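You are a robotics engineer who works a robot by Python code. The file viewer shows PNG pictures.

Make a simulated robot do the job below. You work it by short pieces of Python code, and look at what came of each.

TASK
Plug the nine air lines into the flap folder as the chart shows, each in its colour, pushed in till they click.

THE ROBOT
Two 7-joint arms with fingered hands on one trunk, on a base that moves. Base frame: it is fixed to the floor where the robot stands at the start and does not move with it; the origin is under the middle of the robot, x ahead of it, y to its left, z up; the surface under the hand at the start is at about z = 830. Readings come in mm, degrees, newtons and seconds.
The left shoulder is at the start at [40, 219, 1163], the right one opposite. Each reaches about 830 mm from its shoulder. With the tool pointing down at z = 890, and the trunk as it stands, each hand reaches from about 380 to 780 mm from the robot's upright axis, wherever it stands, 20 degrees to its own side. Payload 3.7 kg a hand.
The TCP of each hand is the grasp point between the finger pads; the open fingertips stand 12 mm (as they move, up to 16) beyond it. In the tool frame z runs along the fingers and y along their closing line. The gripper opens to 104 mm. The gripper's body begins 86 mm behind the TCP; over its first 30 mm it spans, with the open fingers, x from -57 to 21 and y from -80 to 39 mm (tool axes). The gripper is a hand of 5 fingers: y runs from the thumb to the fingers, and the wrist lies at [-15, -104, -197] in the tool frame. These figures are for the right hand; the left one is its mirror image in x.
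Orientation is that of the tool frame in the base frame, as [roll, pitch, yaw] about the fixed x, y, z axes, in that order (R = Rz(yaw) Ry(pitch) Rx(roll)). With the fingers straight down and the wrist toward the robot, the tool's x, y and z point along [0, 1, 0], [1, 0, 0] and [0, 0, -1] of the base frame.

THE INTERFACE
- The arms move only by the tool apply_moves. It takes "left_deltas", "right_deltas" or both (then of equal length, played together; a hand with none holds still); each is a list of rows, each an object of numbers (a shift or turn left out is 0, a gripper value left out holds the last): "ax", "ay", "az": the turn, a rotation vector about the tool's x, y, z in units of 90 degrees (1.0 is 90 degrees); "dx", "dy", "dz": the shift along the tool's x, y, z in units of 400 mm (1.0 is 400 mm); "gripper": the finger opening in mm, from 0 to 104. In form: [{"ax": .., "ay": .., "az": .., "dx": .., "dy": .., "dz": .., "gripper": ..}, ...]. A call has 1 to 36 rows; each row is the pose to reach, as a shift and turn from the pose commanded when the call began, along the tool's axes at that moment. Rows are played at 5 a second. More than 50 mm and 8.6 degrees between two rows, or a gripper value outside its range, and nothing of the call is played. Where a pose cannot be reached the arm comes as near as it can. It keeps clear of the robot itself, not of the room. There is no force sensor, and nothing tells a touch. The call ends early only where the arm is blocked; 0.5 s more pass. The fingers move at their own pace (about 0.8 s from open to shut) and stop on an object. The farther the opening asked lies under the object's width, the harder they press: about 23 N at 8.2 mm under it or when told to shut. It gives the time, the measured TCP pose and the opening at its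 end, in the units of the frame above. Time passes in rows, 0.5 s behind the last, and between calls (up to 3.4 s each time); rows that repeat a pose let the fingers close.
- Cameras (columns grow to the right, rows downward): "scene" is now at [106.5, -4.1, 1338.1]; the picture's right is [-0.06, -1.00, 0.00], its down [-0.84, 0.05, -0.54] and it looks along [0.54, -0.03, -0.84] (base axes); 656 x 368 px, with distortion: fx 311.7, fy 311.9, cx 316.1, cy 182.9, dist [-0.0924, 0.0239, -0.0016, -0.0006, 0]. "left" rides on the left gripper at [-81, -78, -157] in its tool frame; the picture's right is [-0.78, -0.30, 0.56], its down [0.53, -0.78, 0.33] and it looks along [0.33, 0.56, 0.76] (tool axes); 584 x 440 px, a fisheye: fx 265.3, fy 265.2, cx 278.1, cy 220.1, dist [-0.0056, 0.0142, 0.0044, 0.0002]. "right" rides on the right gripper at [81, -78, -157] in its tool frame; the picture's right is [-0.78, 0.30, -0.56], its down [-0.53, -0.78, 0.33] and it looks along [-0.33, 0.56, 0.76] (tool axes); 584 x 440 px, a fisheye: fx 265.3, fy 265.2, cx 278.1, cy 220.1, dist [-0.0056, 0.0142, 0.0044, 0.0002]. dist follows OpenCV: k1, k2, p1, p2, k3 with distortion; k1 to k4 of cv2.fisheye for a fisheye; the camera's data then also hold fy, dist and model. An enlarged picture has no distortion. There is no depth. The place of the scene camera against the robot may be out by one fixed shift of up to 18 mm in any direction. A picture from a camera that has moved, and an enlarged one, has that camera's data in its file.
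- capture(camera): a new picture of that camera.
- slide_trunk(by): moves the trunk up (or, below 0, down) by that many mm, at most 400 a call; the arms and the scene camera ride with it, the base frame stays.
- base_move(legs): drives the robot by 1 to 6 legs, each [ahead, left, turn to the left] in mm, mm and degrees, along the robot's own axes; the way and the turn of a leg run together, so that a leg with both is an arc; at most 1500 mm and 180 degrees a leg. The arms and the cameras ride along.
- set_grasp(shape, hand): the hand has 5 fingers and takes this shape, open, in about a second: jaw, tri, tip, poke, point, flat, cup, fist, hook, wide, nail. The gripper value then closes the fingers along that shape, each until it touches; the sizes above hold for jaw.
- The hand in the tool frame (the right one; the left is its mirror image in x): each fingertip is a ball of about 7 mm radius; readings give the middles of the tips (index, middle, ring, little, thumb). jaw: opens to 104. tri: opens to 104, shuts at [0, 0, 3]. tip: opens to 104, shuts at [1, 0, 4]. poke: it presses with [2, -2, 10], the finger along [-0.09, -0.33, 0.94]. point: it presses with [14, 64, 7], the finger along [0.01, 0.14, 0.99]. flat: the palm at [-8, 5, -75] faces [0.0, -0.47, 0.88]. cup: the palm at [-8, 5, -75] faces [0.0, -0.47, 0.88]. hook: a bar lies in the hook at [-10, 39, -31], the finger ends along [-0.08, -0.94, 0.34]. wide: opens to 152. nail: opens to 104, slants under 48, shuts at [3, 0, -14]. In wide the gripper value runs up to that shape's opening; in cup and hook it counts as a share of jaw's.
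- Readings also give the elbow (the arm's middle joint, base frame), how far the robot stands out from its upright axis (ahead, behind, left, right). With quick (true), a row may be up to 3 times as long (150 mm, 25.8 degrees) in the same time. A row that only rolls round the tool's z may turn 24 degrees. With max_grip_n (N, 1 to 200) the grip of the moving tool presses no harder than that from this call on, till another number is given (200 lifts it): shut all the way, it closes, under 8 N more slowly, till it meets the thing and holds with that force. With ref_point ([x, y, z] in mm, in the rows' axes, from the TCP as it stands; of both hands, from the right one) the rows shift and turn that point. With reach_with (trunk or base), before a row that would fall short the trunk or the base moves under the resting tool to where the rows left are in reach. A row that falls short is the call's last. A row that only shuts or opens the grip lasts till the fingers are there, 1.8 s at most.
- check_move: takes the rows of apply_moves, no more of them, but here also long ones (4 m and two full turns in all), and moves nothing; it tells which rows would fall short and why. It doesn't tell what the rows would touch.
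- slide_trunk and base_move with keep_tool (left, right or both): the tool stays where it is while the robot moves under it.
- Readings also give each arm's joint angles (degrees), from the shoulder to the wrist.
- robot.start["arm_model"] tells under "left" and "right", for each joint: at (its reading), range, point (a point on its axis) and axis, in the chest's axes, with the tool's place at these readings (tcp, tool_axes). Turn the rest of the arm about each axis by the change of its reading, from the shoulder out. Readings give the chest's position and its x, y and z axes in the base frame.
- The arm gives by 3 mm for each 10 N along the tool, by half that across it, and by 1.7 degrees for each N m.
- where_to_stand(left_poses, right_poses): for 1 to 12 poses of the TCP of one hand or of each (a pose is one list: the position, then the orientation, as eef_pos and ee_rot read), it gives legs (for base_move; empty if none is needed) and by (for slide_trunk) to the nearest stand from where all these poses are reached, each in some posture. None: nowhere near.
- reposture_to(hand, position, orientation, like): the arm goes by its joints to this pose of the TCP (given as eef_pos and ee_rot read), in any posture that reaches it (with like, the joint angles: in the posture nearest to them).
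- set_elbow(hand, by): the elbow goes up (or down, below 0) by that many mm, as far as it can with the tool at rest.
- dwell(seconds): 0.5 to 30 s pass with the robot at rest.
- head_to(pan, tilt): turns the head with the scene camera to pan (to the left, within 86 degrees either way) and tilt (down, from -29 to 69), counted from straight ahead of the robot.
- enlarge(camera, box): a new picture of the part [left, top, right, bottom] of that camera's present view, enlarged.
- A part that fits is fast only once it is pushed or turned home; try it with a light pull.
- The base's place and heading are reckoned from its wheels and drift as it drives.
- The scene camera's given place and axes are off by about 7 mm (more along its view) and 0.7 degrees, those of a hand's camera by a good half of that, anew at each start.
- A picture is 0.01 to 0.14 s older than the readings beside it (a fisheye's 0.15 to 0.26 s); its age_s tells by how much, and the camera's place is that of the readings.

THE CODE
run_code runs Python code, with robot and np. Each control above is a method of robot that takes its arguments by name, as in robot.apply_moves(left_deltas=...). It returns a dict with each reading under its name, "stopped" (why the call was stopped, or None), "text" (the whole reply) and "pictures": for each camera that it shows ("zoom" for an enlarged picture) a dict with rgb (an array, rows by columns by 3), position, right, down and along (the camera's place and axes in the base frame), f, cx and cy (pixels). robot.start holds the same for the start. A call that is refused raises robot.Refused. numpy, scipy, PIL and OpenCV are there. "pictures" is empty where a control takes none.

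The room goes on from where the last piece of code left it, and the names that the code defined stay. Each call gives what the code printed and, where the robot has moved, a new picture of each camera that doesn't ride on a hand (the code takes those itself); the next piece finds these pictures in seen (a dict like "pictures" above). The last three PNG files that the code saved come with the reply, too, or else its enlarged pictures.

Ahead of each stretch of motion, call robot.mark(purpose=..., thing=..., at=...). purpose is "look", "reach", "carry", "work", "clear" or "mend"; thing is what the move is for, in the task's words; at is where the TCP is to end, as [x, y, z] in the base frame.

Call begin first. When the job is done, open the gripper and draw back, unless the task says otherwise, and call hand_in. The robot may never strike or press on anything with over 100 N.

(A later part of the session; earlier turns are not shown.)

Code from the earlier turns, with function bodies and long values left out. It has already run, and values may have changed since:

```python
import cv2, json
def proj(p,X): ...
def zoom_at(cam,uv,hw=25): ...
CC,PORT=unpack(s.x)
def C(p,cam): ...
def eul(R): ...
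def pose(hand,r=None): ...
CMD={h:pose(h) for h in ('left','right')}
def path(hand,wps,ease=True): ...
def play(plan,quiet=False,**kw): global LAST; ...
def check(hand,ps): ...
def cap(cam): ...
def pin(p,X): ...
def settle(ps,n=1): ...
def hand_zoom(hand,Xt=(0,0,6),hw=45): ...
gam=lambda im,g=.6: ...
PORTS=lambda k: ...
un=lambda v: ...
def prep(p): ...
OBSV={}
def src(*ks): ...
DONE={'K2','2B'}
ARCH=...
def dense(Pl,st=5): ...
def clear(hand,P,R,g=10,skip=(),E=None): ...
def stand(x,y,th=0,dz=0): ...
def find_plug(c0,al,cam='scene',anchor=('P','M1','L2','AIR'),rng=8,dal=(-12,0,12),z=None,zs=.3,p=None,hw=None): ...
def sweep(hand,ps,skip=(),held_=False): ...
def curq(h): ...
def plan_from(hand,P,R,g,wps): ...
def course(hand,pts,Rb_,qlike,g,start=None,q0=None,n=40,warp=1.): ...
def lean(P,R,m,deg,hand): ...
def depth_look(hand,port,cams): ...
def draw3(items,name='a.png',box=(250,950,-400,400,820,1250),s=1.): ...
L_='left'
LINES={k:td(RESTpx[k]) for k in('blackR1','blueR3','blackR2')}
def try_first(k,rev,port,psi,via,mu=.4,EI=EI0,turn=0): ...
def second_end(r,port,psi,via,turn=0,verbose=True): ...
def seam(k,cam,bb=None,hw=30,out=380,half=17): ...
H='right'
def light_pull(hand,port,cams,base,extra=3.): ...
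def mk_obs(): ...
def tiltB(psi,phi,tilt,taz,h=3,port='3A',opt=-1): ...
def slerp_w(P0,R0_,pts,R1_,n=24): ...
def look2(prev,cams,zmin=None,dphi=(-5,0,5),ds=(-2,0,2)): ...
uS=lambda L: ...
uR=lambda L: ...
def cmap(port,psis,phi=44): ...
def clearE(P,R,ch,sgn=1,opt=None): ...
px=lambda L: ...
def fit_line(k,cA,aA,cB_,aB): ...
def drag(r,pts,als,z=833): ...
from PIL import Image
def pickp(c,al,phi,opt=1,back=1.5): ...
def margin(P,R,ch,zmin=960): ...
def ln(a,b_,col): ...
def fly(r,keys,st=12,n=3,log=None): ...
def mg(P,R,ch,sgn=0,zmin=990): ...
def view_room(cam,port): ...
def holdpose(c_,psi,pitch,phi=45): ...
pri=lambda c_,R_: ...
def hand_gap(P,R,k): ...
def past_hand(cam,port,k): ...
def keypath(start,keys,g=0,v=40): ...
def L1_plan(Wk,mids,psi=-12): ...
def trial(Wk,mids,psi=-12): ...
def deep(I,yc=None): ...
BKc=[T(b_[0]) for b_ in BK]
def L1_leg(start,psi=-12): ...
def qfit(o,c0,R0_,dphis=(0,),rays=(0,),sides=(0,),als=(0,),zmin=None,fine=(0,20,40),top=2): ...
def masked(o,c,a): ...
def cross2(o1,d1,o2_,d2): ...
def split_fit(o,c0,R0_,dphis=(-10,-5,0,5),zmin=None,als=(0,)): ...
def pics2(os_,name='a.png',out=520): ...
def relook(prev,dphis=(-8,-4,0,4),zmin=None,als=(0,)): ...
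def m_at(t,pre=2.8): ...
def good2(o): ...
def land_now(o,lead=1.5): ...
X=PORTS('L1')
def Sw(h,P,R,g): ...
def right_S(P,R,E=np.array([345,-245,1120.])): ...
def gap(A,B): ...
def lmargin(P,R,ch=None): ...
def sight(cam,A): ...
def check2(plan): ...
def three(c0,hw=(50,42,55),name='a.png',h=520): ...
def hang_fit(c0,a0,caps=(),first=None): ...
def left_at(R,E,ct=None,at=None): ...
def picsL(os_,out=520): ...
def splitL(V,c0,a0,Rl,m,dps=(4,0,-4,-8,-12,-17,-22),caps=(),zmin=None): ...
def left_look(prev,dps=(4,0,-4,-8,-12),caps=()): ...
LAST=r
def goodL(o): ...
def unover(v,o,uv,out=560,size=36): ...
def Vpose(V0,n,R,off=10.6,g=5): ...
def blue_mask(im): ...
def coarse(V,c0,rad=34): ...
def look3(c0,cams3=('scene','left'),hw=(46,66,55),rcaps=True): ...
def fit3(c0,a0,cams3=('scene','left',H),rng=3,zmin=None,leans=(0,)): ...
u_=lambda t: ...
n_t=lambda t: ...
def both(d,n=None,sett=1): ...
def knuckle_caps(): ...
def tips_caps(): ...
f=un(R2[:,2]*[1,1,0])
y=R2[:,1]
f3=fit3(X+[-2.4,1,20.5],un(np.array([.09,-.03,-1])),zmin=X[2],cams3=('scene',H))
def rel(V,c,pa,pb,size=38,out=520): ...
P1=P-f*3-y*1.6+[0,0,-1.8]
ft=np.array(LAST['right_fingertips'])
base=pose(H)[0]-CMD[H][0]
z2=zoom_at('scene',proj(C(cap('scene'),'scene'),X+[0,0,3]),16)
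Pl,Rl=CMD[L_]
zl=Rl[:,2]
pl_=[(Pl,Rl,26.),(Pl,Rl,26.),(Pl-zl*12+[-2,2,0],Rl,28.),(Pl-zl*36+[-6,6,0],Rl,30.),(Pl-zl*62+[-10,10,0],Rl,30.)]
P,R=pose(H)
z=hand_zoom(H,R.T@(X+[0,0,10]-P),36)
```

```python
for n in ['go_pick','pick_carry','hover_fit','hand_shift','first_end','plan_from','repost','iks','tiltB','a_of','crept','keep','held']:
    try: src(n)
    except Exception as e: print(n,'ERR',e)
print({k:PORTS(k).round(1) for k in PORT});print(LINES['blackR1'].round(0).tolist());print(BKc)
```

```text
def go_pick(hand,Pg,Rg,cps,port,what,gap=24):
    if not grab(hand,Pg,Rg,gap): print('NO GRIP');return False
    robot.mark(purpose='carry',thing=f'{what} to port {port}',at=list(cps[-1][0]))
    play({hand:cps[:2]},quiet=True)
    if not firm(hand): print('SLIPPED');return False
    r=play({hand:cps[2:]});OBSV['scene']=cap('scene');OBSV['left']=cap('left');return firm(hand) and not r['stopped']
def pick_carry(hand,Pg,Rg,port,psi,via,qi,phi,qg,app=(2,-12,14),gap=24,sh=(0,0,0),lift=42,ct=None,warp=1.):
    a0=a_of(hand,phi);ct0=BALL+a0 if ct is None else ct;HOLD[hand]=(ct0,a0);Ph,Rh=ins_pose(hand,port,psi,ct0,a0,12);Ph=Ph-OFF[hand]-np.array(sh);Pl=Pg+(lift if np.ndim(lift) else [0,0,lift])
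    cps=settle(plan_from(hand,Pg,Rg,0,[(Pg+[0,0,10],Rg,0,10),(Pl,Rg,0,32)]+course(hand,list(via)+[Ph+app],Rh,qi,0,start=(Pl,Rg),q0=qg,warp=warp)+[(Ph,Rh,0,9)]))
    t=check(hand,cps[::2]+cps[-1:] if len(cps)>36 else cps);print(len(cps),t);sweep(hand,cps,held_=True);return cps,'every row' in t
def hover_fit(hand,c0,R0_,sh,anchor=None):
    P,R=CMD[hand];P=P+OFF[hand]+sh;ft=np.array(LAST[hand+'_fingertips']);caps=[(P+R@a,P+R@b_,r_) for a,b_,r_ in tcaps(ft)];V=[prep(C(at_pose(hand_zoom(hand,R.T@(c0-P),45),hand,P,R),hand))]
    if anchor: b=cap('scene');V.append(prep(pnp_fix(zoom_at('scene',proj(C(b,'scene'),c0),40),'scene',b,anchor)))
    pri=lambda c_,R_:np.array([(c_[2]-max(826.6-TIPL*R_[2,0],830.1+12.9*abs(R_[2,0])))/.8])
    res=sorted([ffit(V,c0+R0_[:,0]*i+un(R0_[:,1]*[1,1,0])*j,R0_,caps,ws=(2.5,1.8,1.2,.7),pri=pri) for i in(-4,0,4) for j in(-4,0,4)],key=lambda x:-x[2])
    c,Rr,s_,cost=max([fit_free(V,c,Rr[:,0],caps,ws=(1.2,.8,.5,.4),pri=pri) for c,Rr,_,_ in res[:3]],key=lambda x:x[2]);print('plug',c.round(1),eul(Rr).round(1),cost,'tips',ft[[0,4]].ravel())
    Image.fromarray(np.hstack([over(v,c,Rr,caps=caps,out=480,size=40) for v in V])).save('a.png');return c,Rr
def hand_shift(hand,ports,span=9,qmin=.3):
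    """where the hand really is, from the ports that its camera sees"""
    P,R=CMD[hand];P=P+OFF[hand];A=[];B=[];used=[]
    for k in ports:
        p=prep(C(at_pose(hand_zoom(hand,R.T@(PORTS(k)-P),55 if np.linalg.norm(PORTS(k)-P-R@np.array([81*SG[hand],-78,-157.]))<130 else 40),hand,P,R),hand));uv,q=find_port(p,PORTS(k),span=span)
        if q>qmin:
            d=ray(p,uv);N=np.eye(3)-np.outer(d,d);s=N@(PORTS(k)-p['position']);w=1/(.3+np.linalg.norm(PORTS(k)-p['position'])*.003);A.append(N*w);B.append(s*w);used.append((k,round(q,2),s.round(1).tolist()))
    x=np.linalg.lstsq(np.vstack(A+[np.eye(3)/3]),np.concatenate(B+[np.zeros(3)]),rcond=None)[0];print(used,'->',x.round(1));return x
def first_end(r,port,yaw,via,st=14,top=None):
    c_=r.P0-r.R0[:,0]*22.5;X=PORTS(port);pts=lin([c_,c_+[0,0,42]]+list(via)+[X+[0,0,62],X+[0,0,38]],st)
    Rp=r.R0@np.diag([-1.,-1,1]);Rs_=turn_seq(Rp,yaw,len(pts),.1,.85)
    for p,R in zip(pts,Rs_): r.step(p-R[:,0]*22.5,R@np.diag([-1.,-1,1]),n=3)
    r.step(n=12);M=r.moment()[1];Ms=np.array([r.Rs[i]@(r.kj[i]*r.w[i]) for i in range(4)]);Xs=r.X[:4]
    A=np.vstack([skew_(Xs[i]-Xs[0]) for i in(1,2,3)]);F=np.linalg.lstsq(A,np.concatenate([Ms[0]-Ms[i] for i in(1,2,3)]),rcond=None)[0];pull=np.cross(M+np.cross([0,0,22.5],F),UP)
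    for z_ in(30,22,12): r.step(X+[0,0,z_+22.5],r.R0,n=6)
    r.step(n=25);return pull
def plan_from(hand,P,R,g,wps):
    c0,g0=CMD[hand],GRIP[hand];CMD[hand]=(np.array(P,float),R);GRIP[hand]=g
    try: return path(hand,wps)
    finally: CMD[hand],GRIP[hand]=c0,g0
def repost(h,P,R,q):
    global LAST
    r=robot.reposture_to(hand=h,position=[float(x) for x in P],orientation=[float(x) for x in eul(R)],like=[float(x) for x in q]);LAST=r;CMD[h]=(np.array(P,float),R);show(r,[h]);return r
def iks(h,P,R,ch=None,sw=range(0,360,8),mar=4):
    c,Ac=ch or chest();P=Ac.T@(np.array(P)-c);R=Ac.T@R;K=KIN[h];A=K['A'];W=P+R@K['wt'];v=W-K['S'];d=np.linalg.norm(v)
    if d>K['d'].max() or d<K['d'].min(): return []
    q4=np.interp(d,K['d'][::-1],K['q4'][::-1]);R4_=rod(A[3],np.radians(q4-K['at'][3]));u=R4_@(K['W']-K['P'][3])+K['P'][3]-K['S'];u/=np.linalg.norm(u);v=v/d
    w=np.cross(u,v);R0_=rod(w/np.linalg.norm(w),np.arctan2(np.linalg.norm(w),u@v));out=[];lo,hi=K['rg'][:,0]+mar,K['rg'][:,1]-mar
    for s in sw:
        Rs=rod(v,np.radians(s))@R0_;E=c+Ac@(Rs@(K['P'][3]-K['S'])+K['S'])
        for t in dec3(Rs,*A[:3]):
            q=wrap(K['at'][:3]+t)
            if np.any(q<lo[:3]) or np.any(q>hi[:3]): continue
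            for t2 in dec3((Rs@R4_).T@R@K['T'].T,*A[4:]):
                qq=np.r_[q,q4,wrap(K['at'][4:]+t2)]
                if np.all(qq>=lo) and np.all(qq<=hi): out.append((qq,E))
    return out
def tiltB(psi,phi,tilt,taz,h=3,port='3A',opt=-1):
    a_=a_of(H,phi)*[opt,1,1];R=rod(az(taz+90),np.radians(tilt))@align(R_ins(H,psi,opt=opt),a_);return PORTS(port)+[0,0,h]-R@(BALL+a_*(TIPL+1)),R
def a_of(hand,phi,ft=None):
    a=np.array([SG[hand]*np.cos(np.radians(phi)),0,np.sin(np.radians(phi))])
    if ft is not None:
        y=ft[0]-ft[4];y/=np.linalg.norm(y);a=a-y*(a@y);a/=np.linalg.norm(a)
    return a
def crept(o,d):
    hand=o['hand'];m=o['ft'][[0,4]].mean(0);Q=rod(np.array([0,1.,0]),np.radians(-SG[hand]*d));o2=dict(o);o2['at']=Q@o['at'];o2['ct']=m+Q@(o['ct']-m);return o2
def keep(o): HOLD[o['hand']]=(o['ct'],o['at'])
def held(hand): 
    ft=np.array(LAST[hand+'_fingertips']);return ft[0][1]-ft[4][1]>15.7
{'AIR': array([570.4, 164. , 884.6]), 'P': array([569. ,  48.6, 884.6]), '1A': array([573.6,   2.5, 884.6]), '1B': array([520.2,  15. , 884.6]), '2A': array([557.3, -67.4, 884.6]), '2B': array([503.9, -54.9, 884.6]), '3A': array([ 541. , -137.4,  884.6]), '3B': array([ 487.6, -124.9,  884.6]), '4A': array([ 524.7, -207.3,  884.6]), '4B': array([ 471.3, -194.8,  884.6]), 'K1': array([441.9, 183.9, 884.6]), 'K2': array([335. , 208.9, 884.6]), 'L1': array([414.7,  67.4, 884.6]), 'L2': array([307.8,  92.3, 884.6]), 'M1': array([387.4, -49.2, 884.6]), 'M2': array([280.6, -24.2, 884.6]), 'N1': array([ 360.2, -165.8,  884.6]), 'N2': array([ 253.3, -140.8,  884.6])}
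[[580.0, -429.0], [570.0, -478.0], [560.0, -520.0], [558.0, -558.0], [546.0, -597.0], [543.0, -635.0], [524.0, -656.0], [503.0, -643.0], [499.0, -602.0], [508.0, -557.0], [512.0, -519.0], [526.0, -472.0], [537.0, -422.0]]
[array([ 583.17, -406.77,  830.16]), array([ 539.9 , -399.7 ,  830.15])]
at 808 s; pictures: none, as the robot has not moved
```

```python
DONE.add('L1')
def ipose(port,psi,phi=44,h=0): return tiltB(psi,phi,0,0,h=h,port=port,opt=1)
STS=[(-38,-243,27),(53,-203,15),(10,-225,20),(0,-240,10),(-35,-240,15),(-70,-200,10)]
items=[('pick0',pickp(BKc[0],80,45)),('pick1',pickp(BKc[1],81.5,45))]+[('4B %d'%p,ipose('4B',p)) for p in(-15,0,15,30,45)]+[('far%d'%al,pickp([450,-315,830],al,45)) for al in(-200,-170,-145,-120)]+[('L2 %d'%p,ipose('L2',p)) for p in(-15,0,15,30,45,60)]
for nm,(P,R) in items:
    row=[]
    for s in STS:
        m,q,E=mg(P,R,stand(*s,dz=50),sgn=-1,zmin=1000);row.append('%3d/%4d'%(m,E[2] if E is not None else 0))
    print(nm.ljust(9),'  '.join(row),np.round(clear(H,P,R)[:3]))
```

```text
pick0      53/1059   44/1063   48/1060   56/1047   60/1048   63/1046 [  9. 203. 209.]
pick1      44/1009   36/1074   40/1070   47/1052   51/1053   66/1046 [  9. 194. 191.]
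4B -15     18/1093    9/1091   14/1091   24/1085   26/1086   32/1085 [ 31.  35. -11.]
4B 0       18/1096    8/1097   13/1096   24/1087   26/1088   34/1086 [ 31.  42. -18.]
4B 15      21/1096   11/1100   16/1097   27/1087   29/1088   39/1085 [ 32.  45. -19.]
4B 30      27/1093   16/1098   22/1094   33/1086   36/1086   47/1084 [ 33.  41. -17.]
4B 45      36/1088   24/1093   30/1090   41/1084   45/1084   53/1055 [ 34.  35. -15.]
far-200    38/1048   42/1045   41/1046   37/1064   37/1066    0/   0 [  9.  78. 156.]
far-170    21/1097   27/1086   27/1103   16/1094    0/   0    0/   0 [  6.  52. 129.]
far-145     6/1100   20/1136   16/1120    0/   0    0/   0    0/   0 [-11.  14.  96.]
far-120     0/   0   15/1148   10/1127    0/   0    0/   0    0/   0 [-17.  -4.  65.]
L2 -15     11/1052    0/   0    4/1024    0/   0    0/   0    5/1053 [31. 74. 76.]
L2 0       19/1049    8/1014   12/1017    3/1025    9/1051   13/1050 [31. 67. 70.]
L2 15      27/1047   15/1011   19/1014   10/1020   16/1049   20/1049 [31. 56. 54.]
L2 30      34/1081   22/1010   26/1045   15/1048   22/1049   25/1081 [31. 47. 38.]
L2 45      38/1081   27/1044   31/1046   19/1050   25/1081   28/1082 [31. 39. 22.]
L2 60      40/1082   30/1046   33/1081   20/1082   26/1083   27/1083 [ 31.  40. -14.]
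at 808 s; pictures: none, as the robot has not moved
```

```python
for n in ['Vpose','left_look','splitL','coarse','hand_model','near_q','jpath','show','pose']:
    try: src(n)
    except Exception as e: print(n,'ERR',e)
for k,v in ARCH.items(): print(k,np.round(v).astype(int).tolist())
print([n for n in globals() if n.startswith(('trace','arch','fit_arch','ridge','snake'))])
im=draw3([(Sw(H,*CMD[H],10),(255,0,0),1),(Sw(L_,*CMD[L_],30),(0,0,255),1)],box=(100,750,-450,400,820,1250),s=1.1)
```

```text
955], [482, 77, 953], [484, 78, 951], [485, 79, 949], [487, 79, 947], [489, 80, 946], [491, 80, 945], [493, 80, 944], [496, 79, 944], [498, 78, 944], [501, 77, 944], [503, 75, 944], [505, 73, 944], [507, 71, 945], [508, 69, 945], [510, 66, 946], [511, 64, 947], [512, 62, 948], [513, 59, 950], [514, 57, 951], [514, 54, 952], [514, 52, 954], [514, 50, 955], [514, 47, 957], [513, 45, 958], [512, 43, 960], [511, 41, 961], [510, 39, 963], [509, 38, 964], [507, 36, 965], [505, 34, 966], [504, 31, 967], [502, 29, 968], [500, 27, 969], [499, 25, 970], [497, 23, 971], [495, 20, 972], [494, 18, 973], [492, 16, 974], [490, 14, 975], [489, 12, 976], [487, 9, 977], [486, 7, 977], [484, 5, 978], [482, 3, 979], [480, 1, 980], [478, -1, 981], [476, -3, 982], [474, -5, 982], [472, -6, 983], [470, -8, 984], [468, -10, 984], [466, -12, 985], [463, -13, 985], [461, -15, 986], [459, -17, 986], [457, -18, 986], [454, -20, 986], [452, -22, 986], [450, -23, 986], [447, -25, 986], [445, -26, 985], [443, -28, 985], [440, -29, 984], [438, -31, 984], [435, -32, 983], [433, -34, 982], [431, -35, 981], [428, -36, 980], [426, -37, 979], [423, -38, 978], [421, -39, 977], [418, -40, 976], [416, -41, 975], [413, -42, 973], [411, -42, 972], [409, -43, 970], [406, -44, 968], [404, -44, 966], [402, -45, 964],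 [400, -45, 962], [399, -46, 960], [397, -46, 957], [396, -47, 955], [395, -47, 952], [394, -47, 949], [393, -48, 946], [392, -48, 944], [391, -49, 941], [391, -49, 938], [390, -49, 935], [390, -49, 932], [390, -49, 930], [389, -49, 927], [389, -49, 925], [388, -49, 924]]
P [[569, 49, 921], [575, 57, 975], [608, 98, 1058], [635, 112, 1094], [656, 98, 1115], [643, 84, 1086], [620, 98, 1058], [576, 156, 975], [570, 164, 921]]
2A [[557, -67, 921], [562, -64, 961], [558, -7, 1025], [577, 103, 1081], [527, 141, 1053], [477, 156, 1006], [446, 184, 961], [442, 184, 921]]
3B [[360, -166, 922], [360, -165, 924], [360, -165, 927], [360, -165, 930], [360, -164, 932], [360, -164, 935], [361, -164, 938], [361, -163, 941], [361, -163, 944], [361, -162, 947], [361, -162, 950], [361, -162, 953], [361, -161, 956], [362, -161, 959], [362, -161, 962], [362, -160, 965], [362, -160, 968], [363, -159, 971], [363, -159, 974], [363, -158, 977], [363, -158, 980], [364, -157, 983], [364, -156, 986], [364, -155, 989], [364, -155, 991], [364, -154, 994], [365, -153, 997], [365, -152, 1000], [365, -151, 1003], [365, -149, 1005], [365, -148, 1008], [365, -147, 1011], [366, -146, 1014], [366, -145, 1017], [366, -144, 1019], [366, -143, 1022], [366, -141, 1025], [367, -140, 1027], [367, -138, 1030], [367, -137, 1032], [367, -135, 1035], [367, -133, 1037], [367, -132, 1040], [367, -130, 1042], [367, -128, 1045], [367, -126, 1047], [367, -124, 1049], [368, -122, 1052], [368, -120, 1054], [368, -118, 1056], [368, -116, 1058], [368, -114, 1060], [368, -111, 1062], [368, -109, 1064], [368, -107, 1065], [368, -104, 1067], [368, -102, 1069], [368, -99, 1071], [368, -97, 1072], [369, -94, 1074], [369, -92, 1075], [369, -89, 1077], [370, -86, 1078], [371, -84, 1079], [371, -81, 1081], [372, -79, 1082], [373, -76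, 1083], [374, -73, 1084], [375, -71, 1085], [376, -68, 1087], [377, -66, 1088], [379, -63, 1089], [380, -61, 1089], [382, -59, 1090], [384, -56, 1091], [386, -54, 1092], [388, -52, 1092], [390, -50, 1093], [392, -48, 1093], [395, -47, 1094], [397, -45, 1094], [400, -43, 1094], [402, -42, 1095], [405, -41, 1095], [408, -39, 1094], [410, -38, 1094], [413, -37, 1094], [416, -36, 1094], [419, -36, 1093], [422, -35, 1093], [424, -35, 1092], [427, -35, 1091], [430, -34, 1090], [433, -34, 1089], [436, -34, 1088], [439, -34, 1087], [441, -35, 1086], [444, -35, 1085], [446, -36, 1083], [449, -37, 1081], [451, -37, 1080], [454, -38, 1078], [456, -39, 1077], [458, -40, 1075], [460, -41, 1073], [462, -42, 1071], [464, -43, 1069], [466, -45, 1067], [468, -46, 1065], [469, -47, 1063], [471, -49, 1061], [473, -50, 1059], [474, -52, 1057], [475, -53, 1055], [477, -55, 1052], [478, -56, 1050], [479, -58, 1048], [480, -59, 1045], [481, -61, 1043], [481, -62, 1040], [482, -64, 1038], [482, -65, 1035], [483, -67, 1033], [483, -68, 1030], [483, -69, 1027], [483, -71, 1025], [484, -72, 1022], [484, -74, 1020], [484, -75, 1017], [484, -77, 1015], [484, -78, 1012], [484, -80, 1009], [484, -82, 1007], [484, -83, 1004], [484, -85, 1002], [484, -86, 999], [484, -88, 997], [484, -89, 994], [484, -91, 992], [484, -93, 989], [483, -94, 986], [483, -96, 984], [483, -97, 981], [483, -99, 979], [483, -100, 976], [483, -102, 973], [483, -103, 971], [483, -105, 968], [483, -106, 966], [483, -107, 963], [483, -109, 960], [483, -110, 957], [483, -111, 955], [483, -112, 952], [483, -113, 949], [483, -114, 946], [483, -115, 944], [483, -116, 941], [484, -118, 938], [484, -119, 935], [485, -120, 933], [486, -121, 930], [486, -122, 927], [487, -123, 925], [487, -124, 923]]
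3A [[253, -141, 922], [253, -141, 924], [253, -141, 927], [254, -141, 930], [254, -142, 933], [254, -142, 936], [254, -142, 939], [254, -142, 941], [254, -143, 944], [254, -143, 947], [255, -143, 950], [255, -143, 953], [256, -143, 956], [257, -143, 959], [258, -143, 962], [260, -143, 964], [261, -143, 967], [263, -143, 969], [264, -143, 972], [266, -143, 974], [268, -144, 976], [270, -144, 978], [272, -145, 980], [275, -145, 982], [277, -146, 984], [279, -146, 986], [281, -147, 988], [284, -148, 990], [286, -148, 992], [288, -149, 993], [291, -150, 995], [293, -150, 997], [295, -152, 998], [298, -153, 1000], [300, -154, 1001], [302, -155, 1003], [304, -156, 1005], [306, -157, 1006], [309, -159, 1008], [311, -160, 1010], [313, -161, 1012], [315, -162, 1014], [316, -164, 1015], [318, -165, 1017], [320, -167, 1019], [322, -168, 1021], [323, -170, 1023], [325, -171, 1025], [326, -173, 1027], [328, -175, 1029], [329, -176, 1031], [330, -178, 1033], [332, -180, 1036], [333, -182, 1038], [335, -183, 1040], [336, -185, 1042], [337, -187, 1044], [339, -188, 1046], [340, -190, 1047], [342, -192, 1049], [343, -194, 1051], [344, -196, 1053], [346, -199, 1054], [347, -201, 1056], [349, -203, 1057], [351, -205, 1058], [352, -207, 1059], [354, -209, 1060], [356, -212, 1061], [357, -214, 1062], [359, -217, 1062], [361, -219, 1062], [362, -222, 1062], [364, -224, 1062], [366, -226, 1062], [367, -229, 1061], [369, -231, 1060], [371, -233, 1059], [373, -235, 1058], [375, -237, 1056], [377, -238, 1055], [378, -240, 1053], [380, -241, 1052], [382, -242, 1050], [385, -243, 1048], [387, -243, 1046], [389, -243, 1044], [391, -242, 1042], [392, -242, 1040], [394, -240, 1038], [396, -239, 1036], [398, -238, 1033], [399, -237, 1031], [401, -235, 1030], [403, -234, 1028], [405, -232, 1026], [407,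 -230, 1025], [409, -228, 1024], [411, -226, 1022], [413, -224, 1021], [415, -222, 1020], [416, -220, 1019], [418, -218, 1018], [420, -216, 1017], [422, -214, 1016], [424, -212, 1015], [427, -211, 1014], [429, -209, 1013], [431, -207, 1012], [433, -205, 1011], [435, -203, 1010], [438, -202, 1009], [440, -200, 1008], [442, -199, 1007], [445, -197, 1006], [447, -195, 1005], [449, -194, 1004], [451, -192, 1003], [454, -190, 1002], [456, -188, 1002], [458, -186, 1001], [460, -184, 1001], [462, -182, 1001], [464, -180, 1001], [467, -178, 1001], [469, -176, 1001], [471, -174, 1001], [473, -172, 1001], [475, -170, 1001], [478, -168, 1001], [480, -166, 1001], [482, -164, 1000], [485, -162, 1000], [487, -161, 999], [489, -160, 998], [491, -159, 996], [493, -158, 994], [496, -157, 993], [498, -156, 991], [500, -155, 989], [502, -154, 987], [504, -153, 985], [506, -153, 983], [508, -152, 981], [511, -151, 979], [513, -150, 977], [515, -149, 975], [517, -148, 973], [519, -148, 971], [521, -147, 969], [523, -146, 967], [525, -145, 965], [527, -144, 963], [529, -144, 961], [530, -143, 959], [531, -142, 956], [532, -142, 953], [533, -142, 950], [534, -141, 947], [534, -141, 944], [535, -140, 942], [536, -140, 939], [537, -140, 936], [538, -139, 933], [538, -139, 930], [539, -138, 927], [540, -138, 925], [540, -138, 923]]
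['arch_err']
at 808 s; pictures: a.png
```

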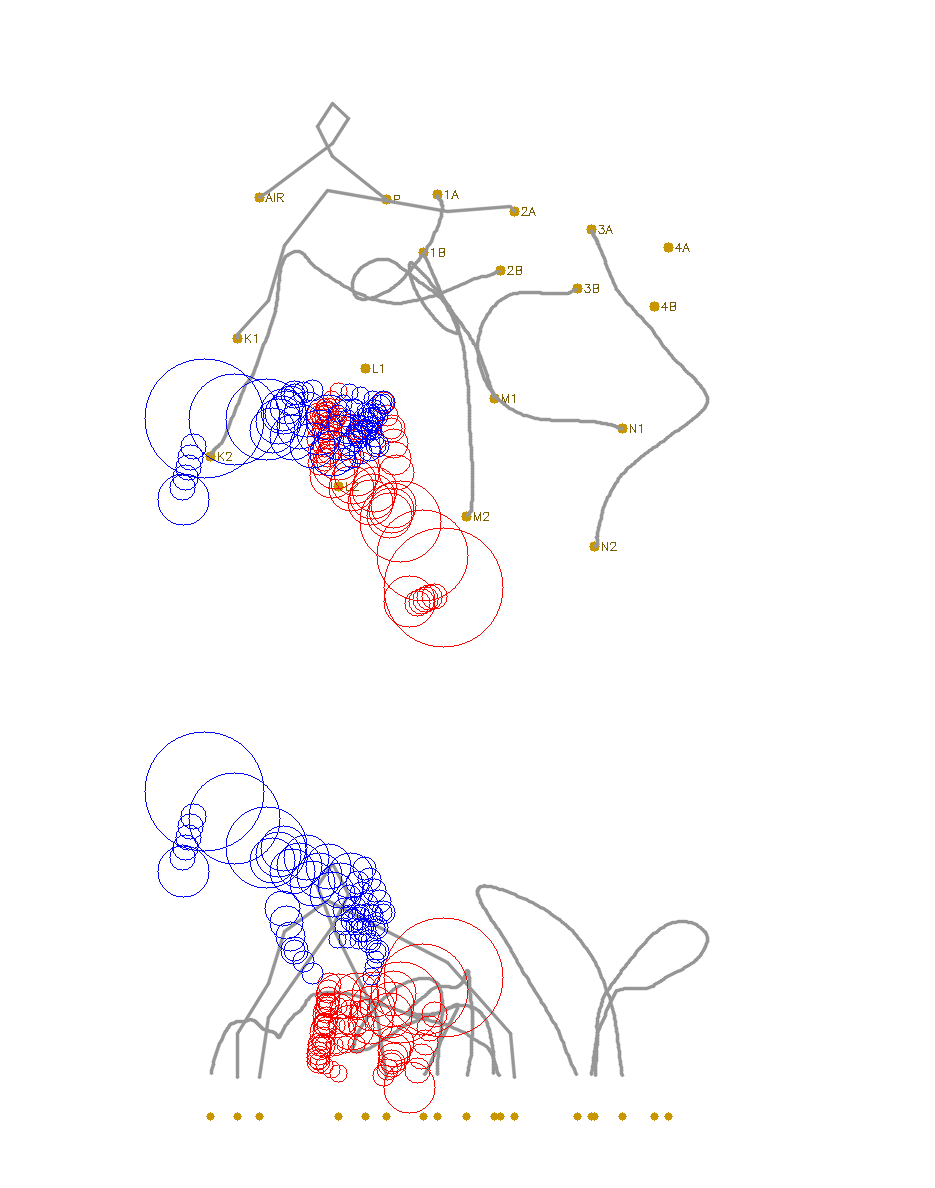

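```python
import time;t0=time.time()
obsA=mk_obs();RS={}
for rev in (0,1):
    for psi in (10,45):
        for turn in (0,):
            r=try_first('blackR1',rev,'4B',psi,[[540,-330,930]],turn=turn);RS[rev,psi]=r
            for p2 in (15,45):
                for tn in (0,360,-360):
                    try: second_end(r,'L2',p2,[[330,-290,1020],[250,-150,1110],[270,30,1060]],turn=tn)
                    except Exception as e: print(e)
print(time.time()-t0)
```

```text
blackR1 0 4B  psi   10 yaw  106 mu 0.4 | hinge  46 side -18 | far plug [ 463 -336  827] az -141 pitch 4 apex [ 667 -187  887]
    -> L2  psi   15 yaw  -24 | hinge  10 side -52 | apex [ 324  -90 1027]
    -> L2  psi   15 yaw  335 | hinge  19 side -32 | apex [480 -11 914]
    -> L2  psi   15 yaw -384 | hinge  14 side -31 | apex [491  -5 980]
    -> L2  psi   45 yaw    5 | hinge -16 side -53 | apex [314 -94 998]
    -> L2  psi   45 yaw  365 | hinge   1 side -39 | apex [485  -5 927]
    -> L2  psi   45 yaw -354 | hinge  -1 side -38 | apex [492  -3 979]
blackR1 0 4B  psi   45 yaw  141 mu 0.4 | hinge  38 side -33 | far plug [ 507 -340  827] az -126 pitch 5 apex [ 662 -140  889]
    -> L2  psi   15 yaw  -39 | hinge  15 side -54 | apex [ 359  -71 1054]
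    -> L2  psi   15 yaw  320 | hinge  11 side -32 | apex [386 -59 889]
    -> L2  psi   15 yaw -399 | hinge  14 side -31 | apex [485  -8 978]
    -> L2  psi   45 yaw   -9 | hinge -15 side -59 | apex [ 335  -82 1024]
    -> L2  psi   45 yaw  350 | hinge   1 side -39 | apex [469 -11 909]
    -> L2  psi   45 yaw -369 | hinge  -2 side -36 | apex [486  -6 977]
blackR1 1 4B  psi   10 yaw  106 mu 0.4 | hinge  37 side   8 | far plug [ 516 -277  840] az -106 pitch 33 apex [610 -64 948]
    -> L2  psi   15 yaw  -58 | hinge   5 side -37 | apex [ 408  -43 1083]
    -> L2  psi   15 yaw  301 | hinge  12 side -46 | apex [347 -84 903]
    -> L2  psi   15 yaw -418 | hinge   2 side -51 | apex [360 -75 907]
    -> L2  psi   45 yaw  -28 | hinge -12 side -36 | apex [ 373  -61 1088]
    -> L2  psi   45 yaw  331 | hinge -10 side -46 | apex [358 -79 900]
    -> L2  psi   45 yaw -388 | hinge -22 side -43 | apex [370 -73 904]
blackR1 1 4B  psi   45 yaw  141 mu 0.4 | hinge  41 side  -7 | far plug [ 536 -268  833] az -103 pitch 21 apex [613 -56 954]
    -> L2  psi   15 yaw  -61 | hinge   8 side -38 | apex [ 460  -12 1056]
    -> L2  psi   15 yaw  298 | hinge  14 side -50 | apex [341 -89 912]
    -> L2  psi   15 yaw -421 | hinge   0 side -52 | apex [355 -78 907]
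    -> L2  psi   45 yaw  -31 | hinge -11 side -40 | apex [ 409  -41 1086]
    -> L2  psi   45 yaw  328 | hinge  -9 side -51 | apex [357 -80 904]
    -> L2  psi   45 yaw -391 | hinge -23 side -43 | apex [367 -73 901]
24.542920112609863
at 808 s; pictures: none, as the robot has not moved
```

```python
b=cap('scene');OBSV['scene']=b
cB,RB0,im1,p_=find_plug(BKc[0],80,anchor=('4A','3A','2A','N2'))
Image.fromarray(im1).save('b.png')
ARCH['4A']=np.array([[415,67,921],[415,62,960],[440,35,1000],[500,-20,1040],[535,-56,1066],[520,-120,1030],[530,-190,975],[525,-207,921.]])
P,R=CMD[H];fh=un(R[:,2]*[1,1,0]);Pg,Rg=pickp(cB,eul(RB0)[2],45);Ph=Pg+[0,0,22]
m,qg,Eg=mg(Ph,Rg,None,sgn=-1,zmin=1000);print(m,qg.round(),Eg.round())
P1=P+[-1,0,-1.5];st=[(P1,R,24.),(P1,R,24.),(P1-fh*14+[0,0,8],R,24.)]
Ps=P1-fh*36+[0,0,34]
for via in ([[345,60,1030],[350,-40,1135],[440,-230,1150],[555,-385,1010]],[[335,60,1040],[330,-60,1140],[400,-260,1130],[540,-395,990]]):
    cs_=course(H,via+[Ph+[0,0,26]],Rg,qg,24.,start=(Ps,R),q0=curq(H))
    ps=st+plan_from(H,st[-1][0],R,24.,[(Ps,R,24.,30)]+cs_+[(Ph,Rg,24.,14)]);ps=settle(ps)
    print(len(ps),check(H,ps));sweep(H,ps)
    qs=[mg(p,r,None,sgn=-1,zmin=1000) for p,r,_ in ps[::2]];print([int(x[0]) for x in qs]);print([int(x[2][2]) if x[2] is not None else 0 for x in qs])
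```

```text
scene tied to ['3A', '2A'] [-0.42 -0.58 -0.05 -0.02  0.03 -0.03]
plug [ 584.  -406.4  830.1] az 80.2 pitch 0.2 [(80, 96)]
49.766561418159625 [-15.  62.  -2.  94.  64. -19.  55.] [ 209. -673. 1070.]
q [ 59.  -4. -93.  90. -12. -93.  22.] -> [-18.  66.   1.  98.  62. -20.  61.]
28 every row is in reach
right 
hard  24 24 40 69 98 99 99 99 99 99 99 99 99 99 99 99 99 99 99 99 99 99 99 99 59 42 28 28
plugs 22 22 33 56 79 99 99 99 99 99 99 99 99 99 99 99 99 99 99 99 99 99 99 99 99 99 99 99
arch  26 26 37 54 56 64 73 85 71 64 60 59 72 95 99 99 99 99 99 99 99 99 99 99 99 99 99 99
tips  12 12 19 36 48 65 66 72 66 51 45 44 60 84 98 93 96 99 99 99 99 99 99 99 99 99 99 99
[22, 20, 18, 19, 28, 31, 26, 23, 23, 26, 30, 35, 45, 49]
[1021, 1024, 1066, 1247, 1307, 1412, 1415, 1354, 1196, 1158, 1128, 1105, 1080, 1069]
q [ 59.  -4. -93.  90. -12. -93.  22.] -> [-18.  66.   1.  98.  62. -20.  61.]
28 every row is in reach
right 
hard  24 24 40 69 98 99 99 99 99 99 99 99 99 99 99 99 99 99 99 99 99 99 99 99 60 42 28 28
plugs 22 22 33 56 81 99 99 99 99 99 99 99 99 99 99 99 99 99 99 99 99 99 99 99 99 99 99 99
arch  26 26 37 54 58 68 79 94 84 78 70 65 72 87 97 89 89 96 99 99 99 99 99 99 99 99 99 99
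tips  12 12 19 36 51 70 73 80 79 66 57 52 61 76 79 69 69 79 98 99 99 99 99 99 99 99 99 99
[22, 20, 18, 18, 26, 28, 20, 14, 12, 16, 23, 32, 45, 49]
[1021, 1024, 1067, 1209, 1309, 1448, 1453, 1231, 1180, 1141, 1120, 1104, 1080, 1069]
at 808 s; pictures: scene, b.png
```

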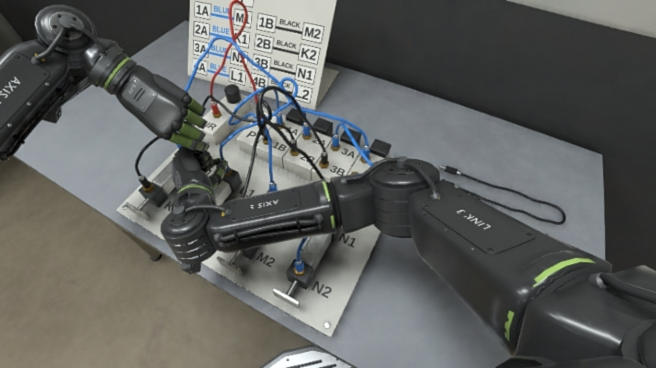

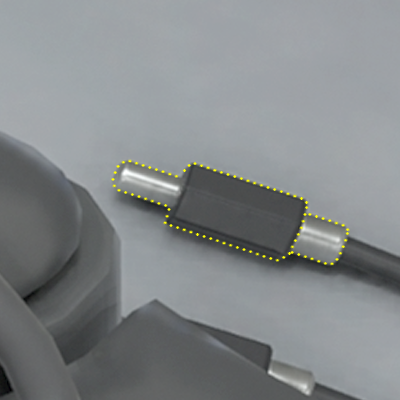

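```python
via=[[345,60,1030],[350,-40,1135],[440,-230,1150],[555,-385,1010]]
cs_=course(H,via+[Ph+[0,0,26]],Rg,qg,24.,start=(Ps,R),q0=curq(H))
ps=settle(st+plan_from(H,st[-1][0],R,24.,[(Ps,R,24.,30)]+cs_+[(Ph,Rg,24.,14)]))
Pl,Rl=CMD[L_];Lp=np.array([372,215,1105.])
pl_=path(L_,[(Pl+[-8,25,35],Rl,30.,25),(Lp,Rl,30.,35)])
n=len(ps);pl2=pl_+[pl_[-1]]*(n-len(pl_))
print(len(pl_),[int(gap(Sw(L_,a_[0],a_[1],30),Sw(H,b_[0],b_[1],24))) for a_,b_ in zip(pl2,ps)][:14]);sweep(L_,pl_)
t=check2({H:ps,L_:pl2});print(t)
if 'every row' in t:
    robot.mark(purpose='clear',thing='blue air line plug in port L1',at=list(Ps))
    play({H:ps[:4],L_:pl2[:4]},max_grip_n=200)
    z=hand_zoom(H,CMD[H][1].T@(X+[0,0,12]-CMD[H][0]),36);Image.fromarray(gam(z['rgb'],.6)).save('c.png')
    robot.mark(purpose='reach',thing='black air line plug for port 4B',at=list(Pg))
    play({H:ps[4:],L_:pl2[4:]})
```

```text
q [ 59.  -4. -93.  90. -12. -93.  22.] -> [-18.  66.   1.  98.  62. -20.  61.]
6 [19, 30, 43, 54, 60, 75, 78, 83, 101, 126, 154, 190, 229, 272]
hard  99 99 99 99 99 99
plugs 99 99 99 99 99 99
arch  60 71 84 99 99 99
tips  59 64 70 85 99 99
every row is in reach
left 
right t 809.7 pos [371.1  75.5 945.7] err [ 0.49 -0.7   0.56] rot err 0.35 gap 25.7 q [ 58.  -3. -92.  91. -13. -93.  21.] elbow [318.4, -259.4, 1054.3] chest z 1218.7
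left t 809.7 pos [ 375.9  162.3 1070.7] err [ 0.79 -0.46  0.7 ] rot err 0.26 gap 29.2 q [ 81.  32. -61.  57. -64. 104.  56.] elbow [77.7, 237.5, 1185.7] chest z 1218.7
right t 815.3 pos [ 586.5 -412.3  855.4] err [ 1.98 -1.9   0.92] rot err 0.26 gap 25.7 q [-10.  37.  20.  95.  61. -44.  32.] elbow [166.1, -602.4, 970.5] chest z 1217.9
left t 815.3 pos [ 372.2  213.4 1106. ] err [ 0.2 -1.6  1. ] rot err 0.40 gap 28.7 q [ 88.  29. -62.  39. -66. 114.  47.] elbow [95.1, 224.2, 1218.6] chest z 1217.9
at 815 s; pictures: scene, c.png
```

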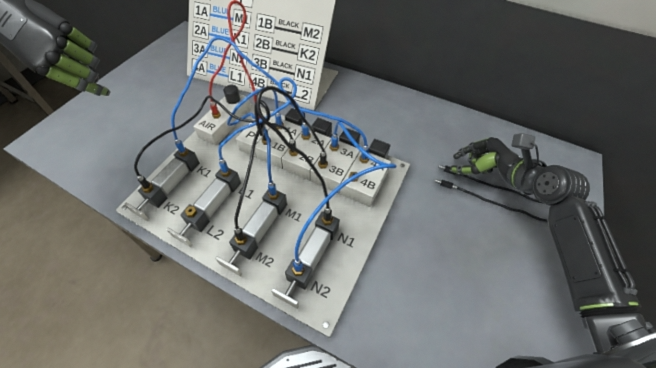

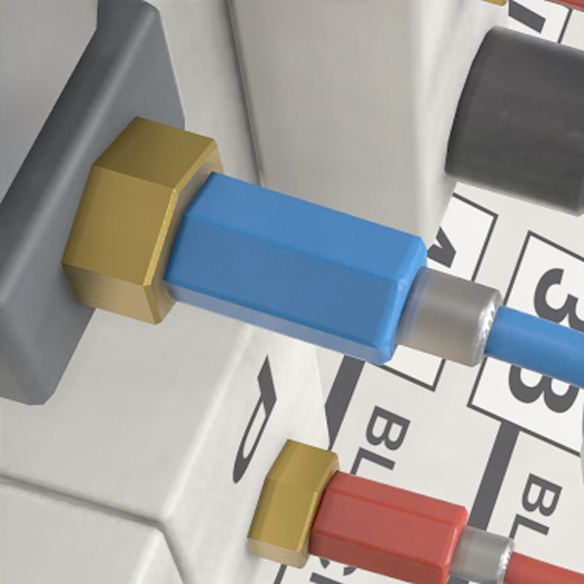

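```python
b=cap('scene');OBSV['scene']=b;bl=cap('left');OBSV['left']=bl
ims=[seam(k,'scene',b,out=300)[1] for k in ['AIR','P','1A','1B','2A','2B','3A','3B','4A','K1','K2','L1','M1','M2','N1','N2']]
Image.fromarray(np.vstack([np.hstack(ims[:6]),np.hstack(ims[6:12]),np.hstack(ims[12:]+[ims[0]*0]*2)])).save('a.png')
zS=zoom_at('scene',proj(C(b,'scene'),np.array([440,-110,980.])),150);zL=zoom_at('left',proj(C(bl,'left'),np.array([440,-90,970.])),125)
Image.fromarray(gam(cv2.resize(zS['rgb'],None,fx=2.4,fy=2.4,interpolation=cv2.INTER_CUBIC),.85)).save('b.png')
Image.fromarray(gam(cv2.resize(zL['rgb'],None,fx=2,fy=2,interpolation=cv2.INTER_CUBIC),.85)).save('c.png')
```

```text
AIR scene -14.20 [ 0.    0.01 -1.  ] [(84, 123)] 0.42
P scene -11.43 [ 0.01 -0.01 -1.  ] [(20, 123)] 0.0
1A scene -13.92 [ 0.01 -0.   -1.  ] [(72, 122)] 0.24
1B scene -13.85 [ 0.02 -0.   -1.  ] [(55, 123)] 0.37
2A scene -13.63 [ 0.02 -0.04 -1.  ] [(74, 124)] 0.47
2B scene -12.92 [ 0.   -0.03 -1.  ] [(42, 124)] 0.37
3A scene -14.04 [ 0.02 -0.   -1.  ] [(90, 124)] 0.47
3B scene -13.65 [ 0.03  0.02 -1.  ] [(89, 125)] 0.5
4A scene -13.71 [ 0.01 -0.04 -1.  ] [(66, 124)] 0.38
K1 scene -13.83 [ 0.01  0.01 -1.  ] [(95, 129)] 0.46
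K2 scene -13.71 [-0.    0.03 -1.  ] [(82, 134)] 0.43
L1 scene -13.78 [-0.02  0.02 -1.  ] [(101, 128)] 0.45
M1 scene -13.72 [-0.01 -0.02 -1.  ] [(104, 129)] 0.44
M2 scene -13.91 [-0.05  0.   -1.  ] [(109, 129)] 0.48
N1 scene -13.76 [-0.01 -0.01 -1.  ] [(101, 126)] 0.38
N2 scene -14.31 [-0.03  0.   -1.  ] [(100, 122)] 0.39
at 815 s; pictures: a.png, b.png, c.png
```

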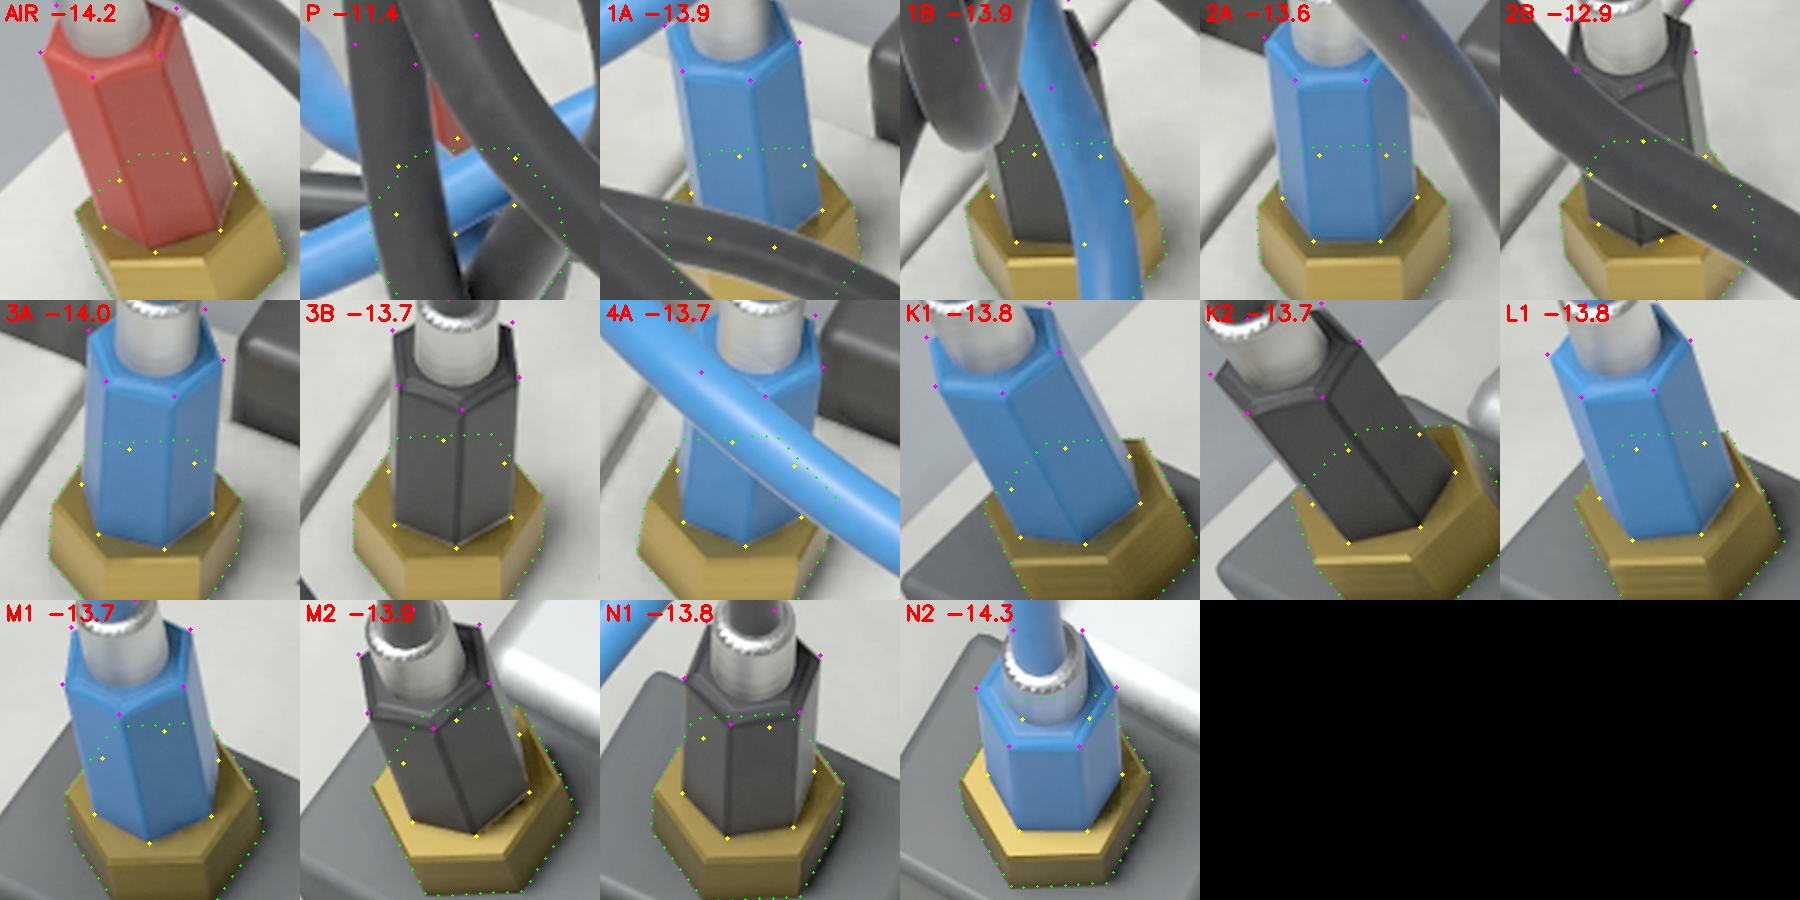

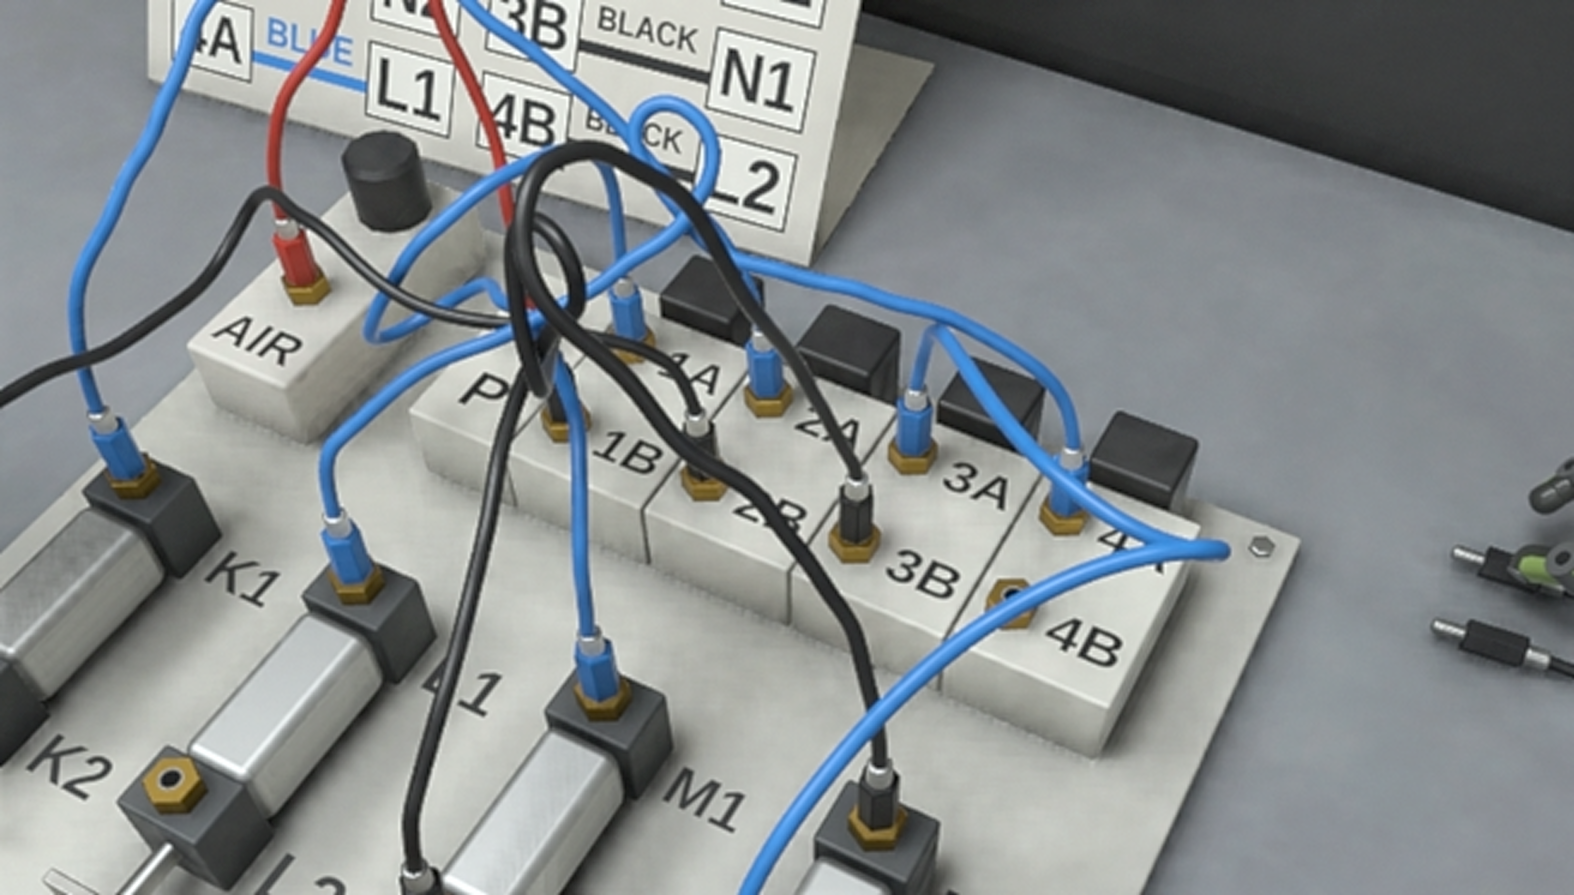

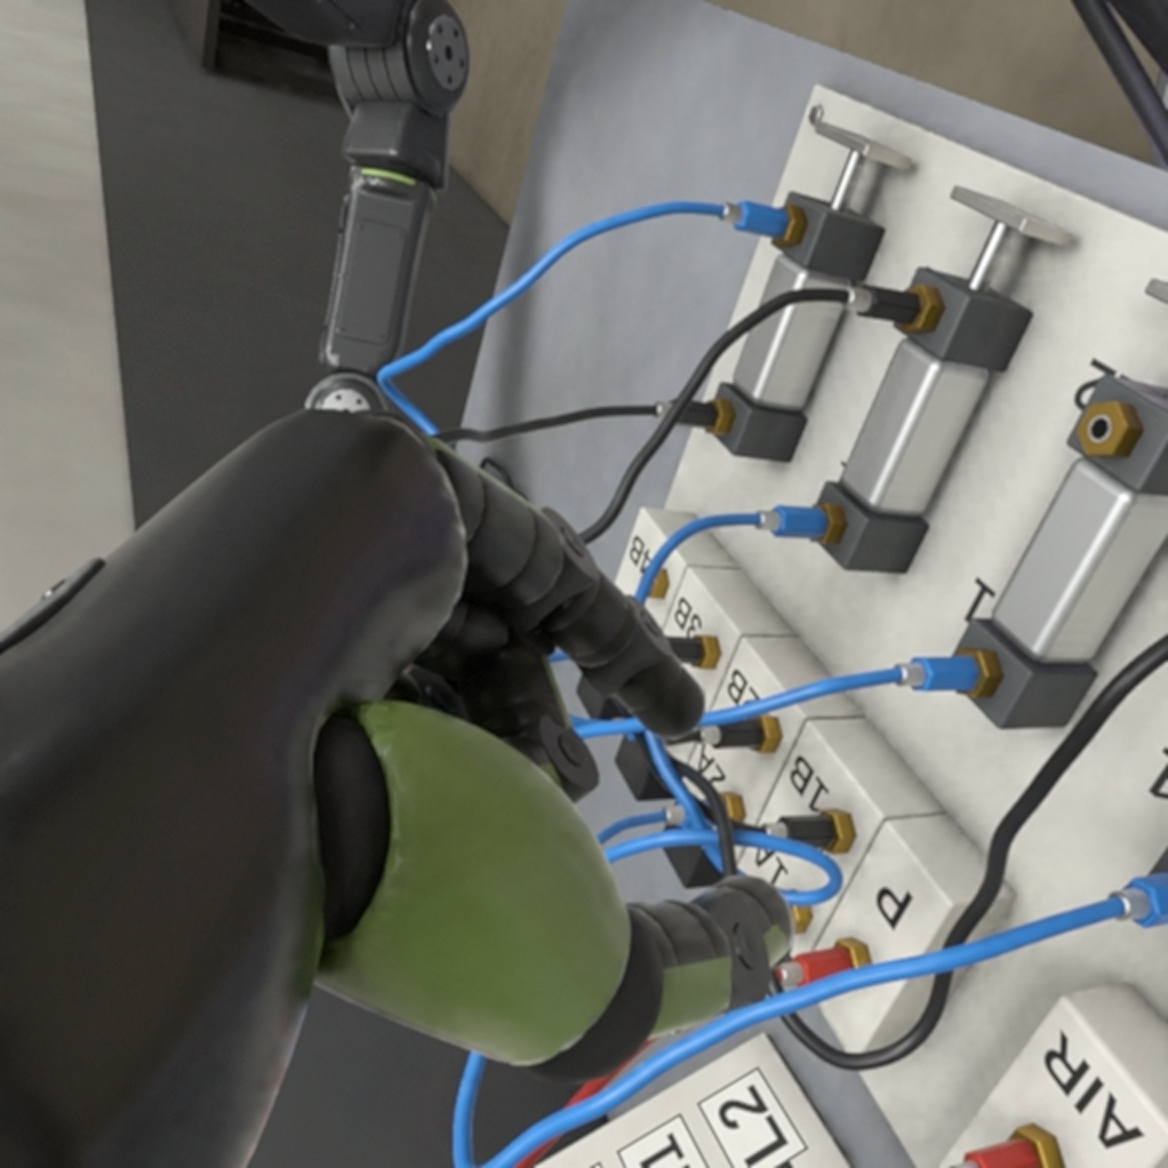

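```python
br=cap('right');zR=zoom_at('right',proj(C(br,'right'),np.array([450,-170,970.])),110)
def ovl(z,cam,s,arch=ARCH):
    p=prep(C(z,cam));im=np.ascontiguousarray(gam(cv2.resize(z['rgb'],None,fx=s,fy=s,interpolation=cv2.INTER_CUBIC),.8))
    for (k,v),col in zip(arch.items(),[(255,255,0),(0,255,0),(255,0,255),(255,0,0),(0,255,255),(255,128,0),(255,255,255),(255,0,0),(0,255,0)]):
        for u in pin(p,dense(v,10)): cv2.circle(im,(int((u[0]+.5)*s),int((u[1]+.5)*s)),2,col,-1)
    return im,p
imS,pS=ovl(zS,'scene',2.4);imR,pR=ovl(zR,'right',2);imL,pL=ovl(zL,'left',2)
Image.fromarray(imS).save('a.png');Image.fromarray(imR).save('b.png');Image.fromarray(imL).save('c.png')
```

```text
at 815 s; pictures: a.png, b.png, c.png
```

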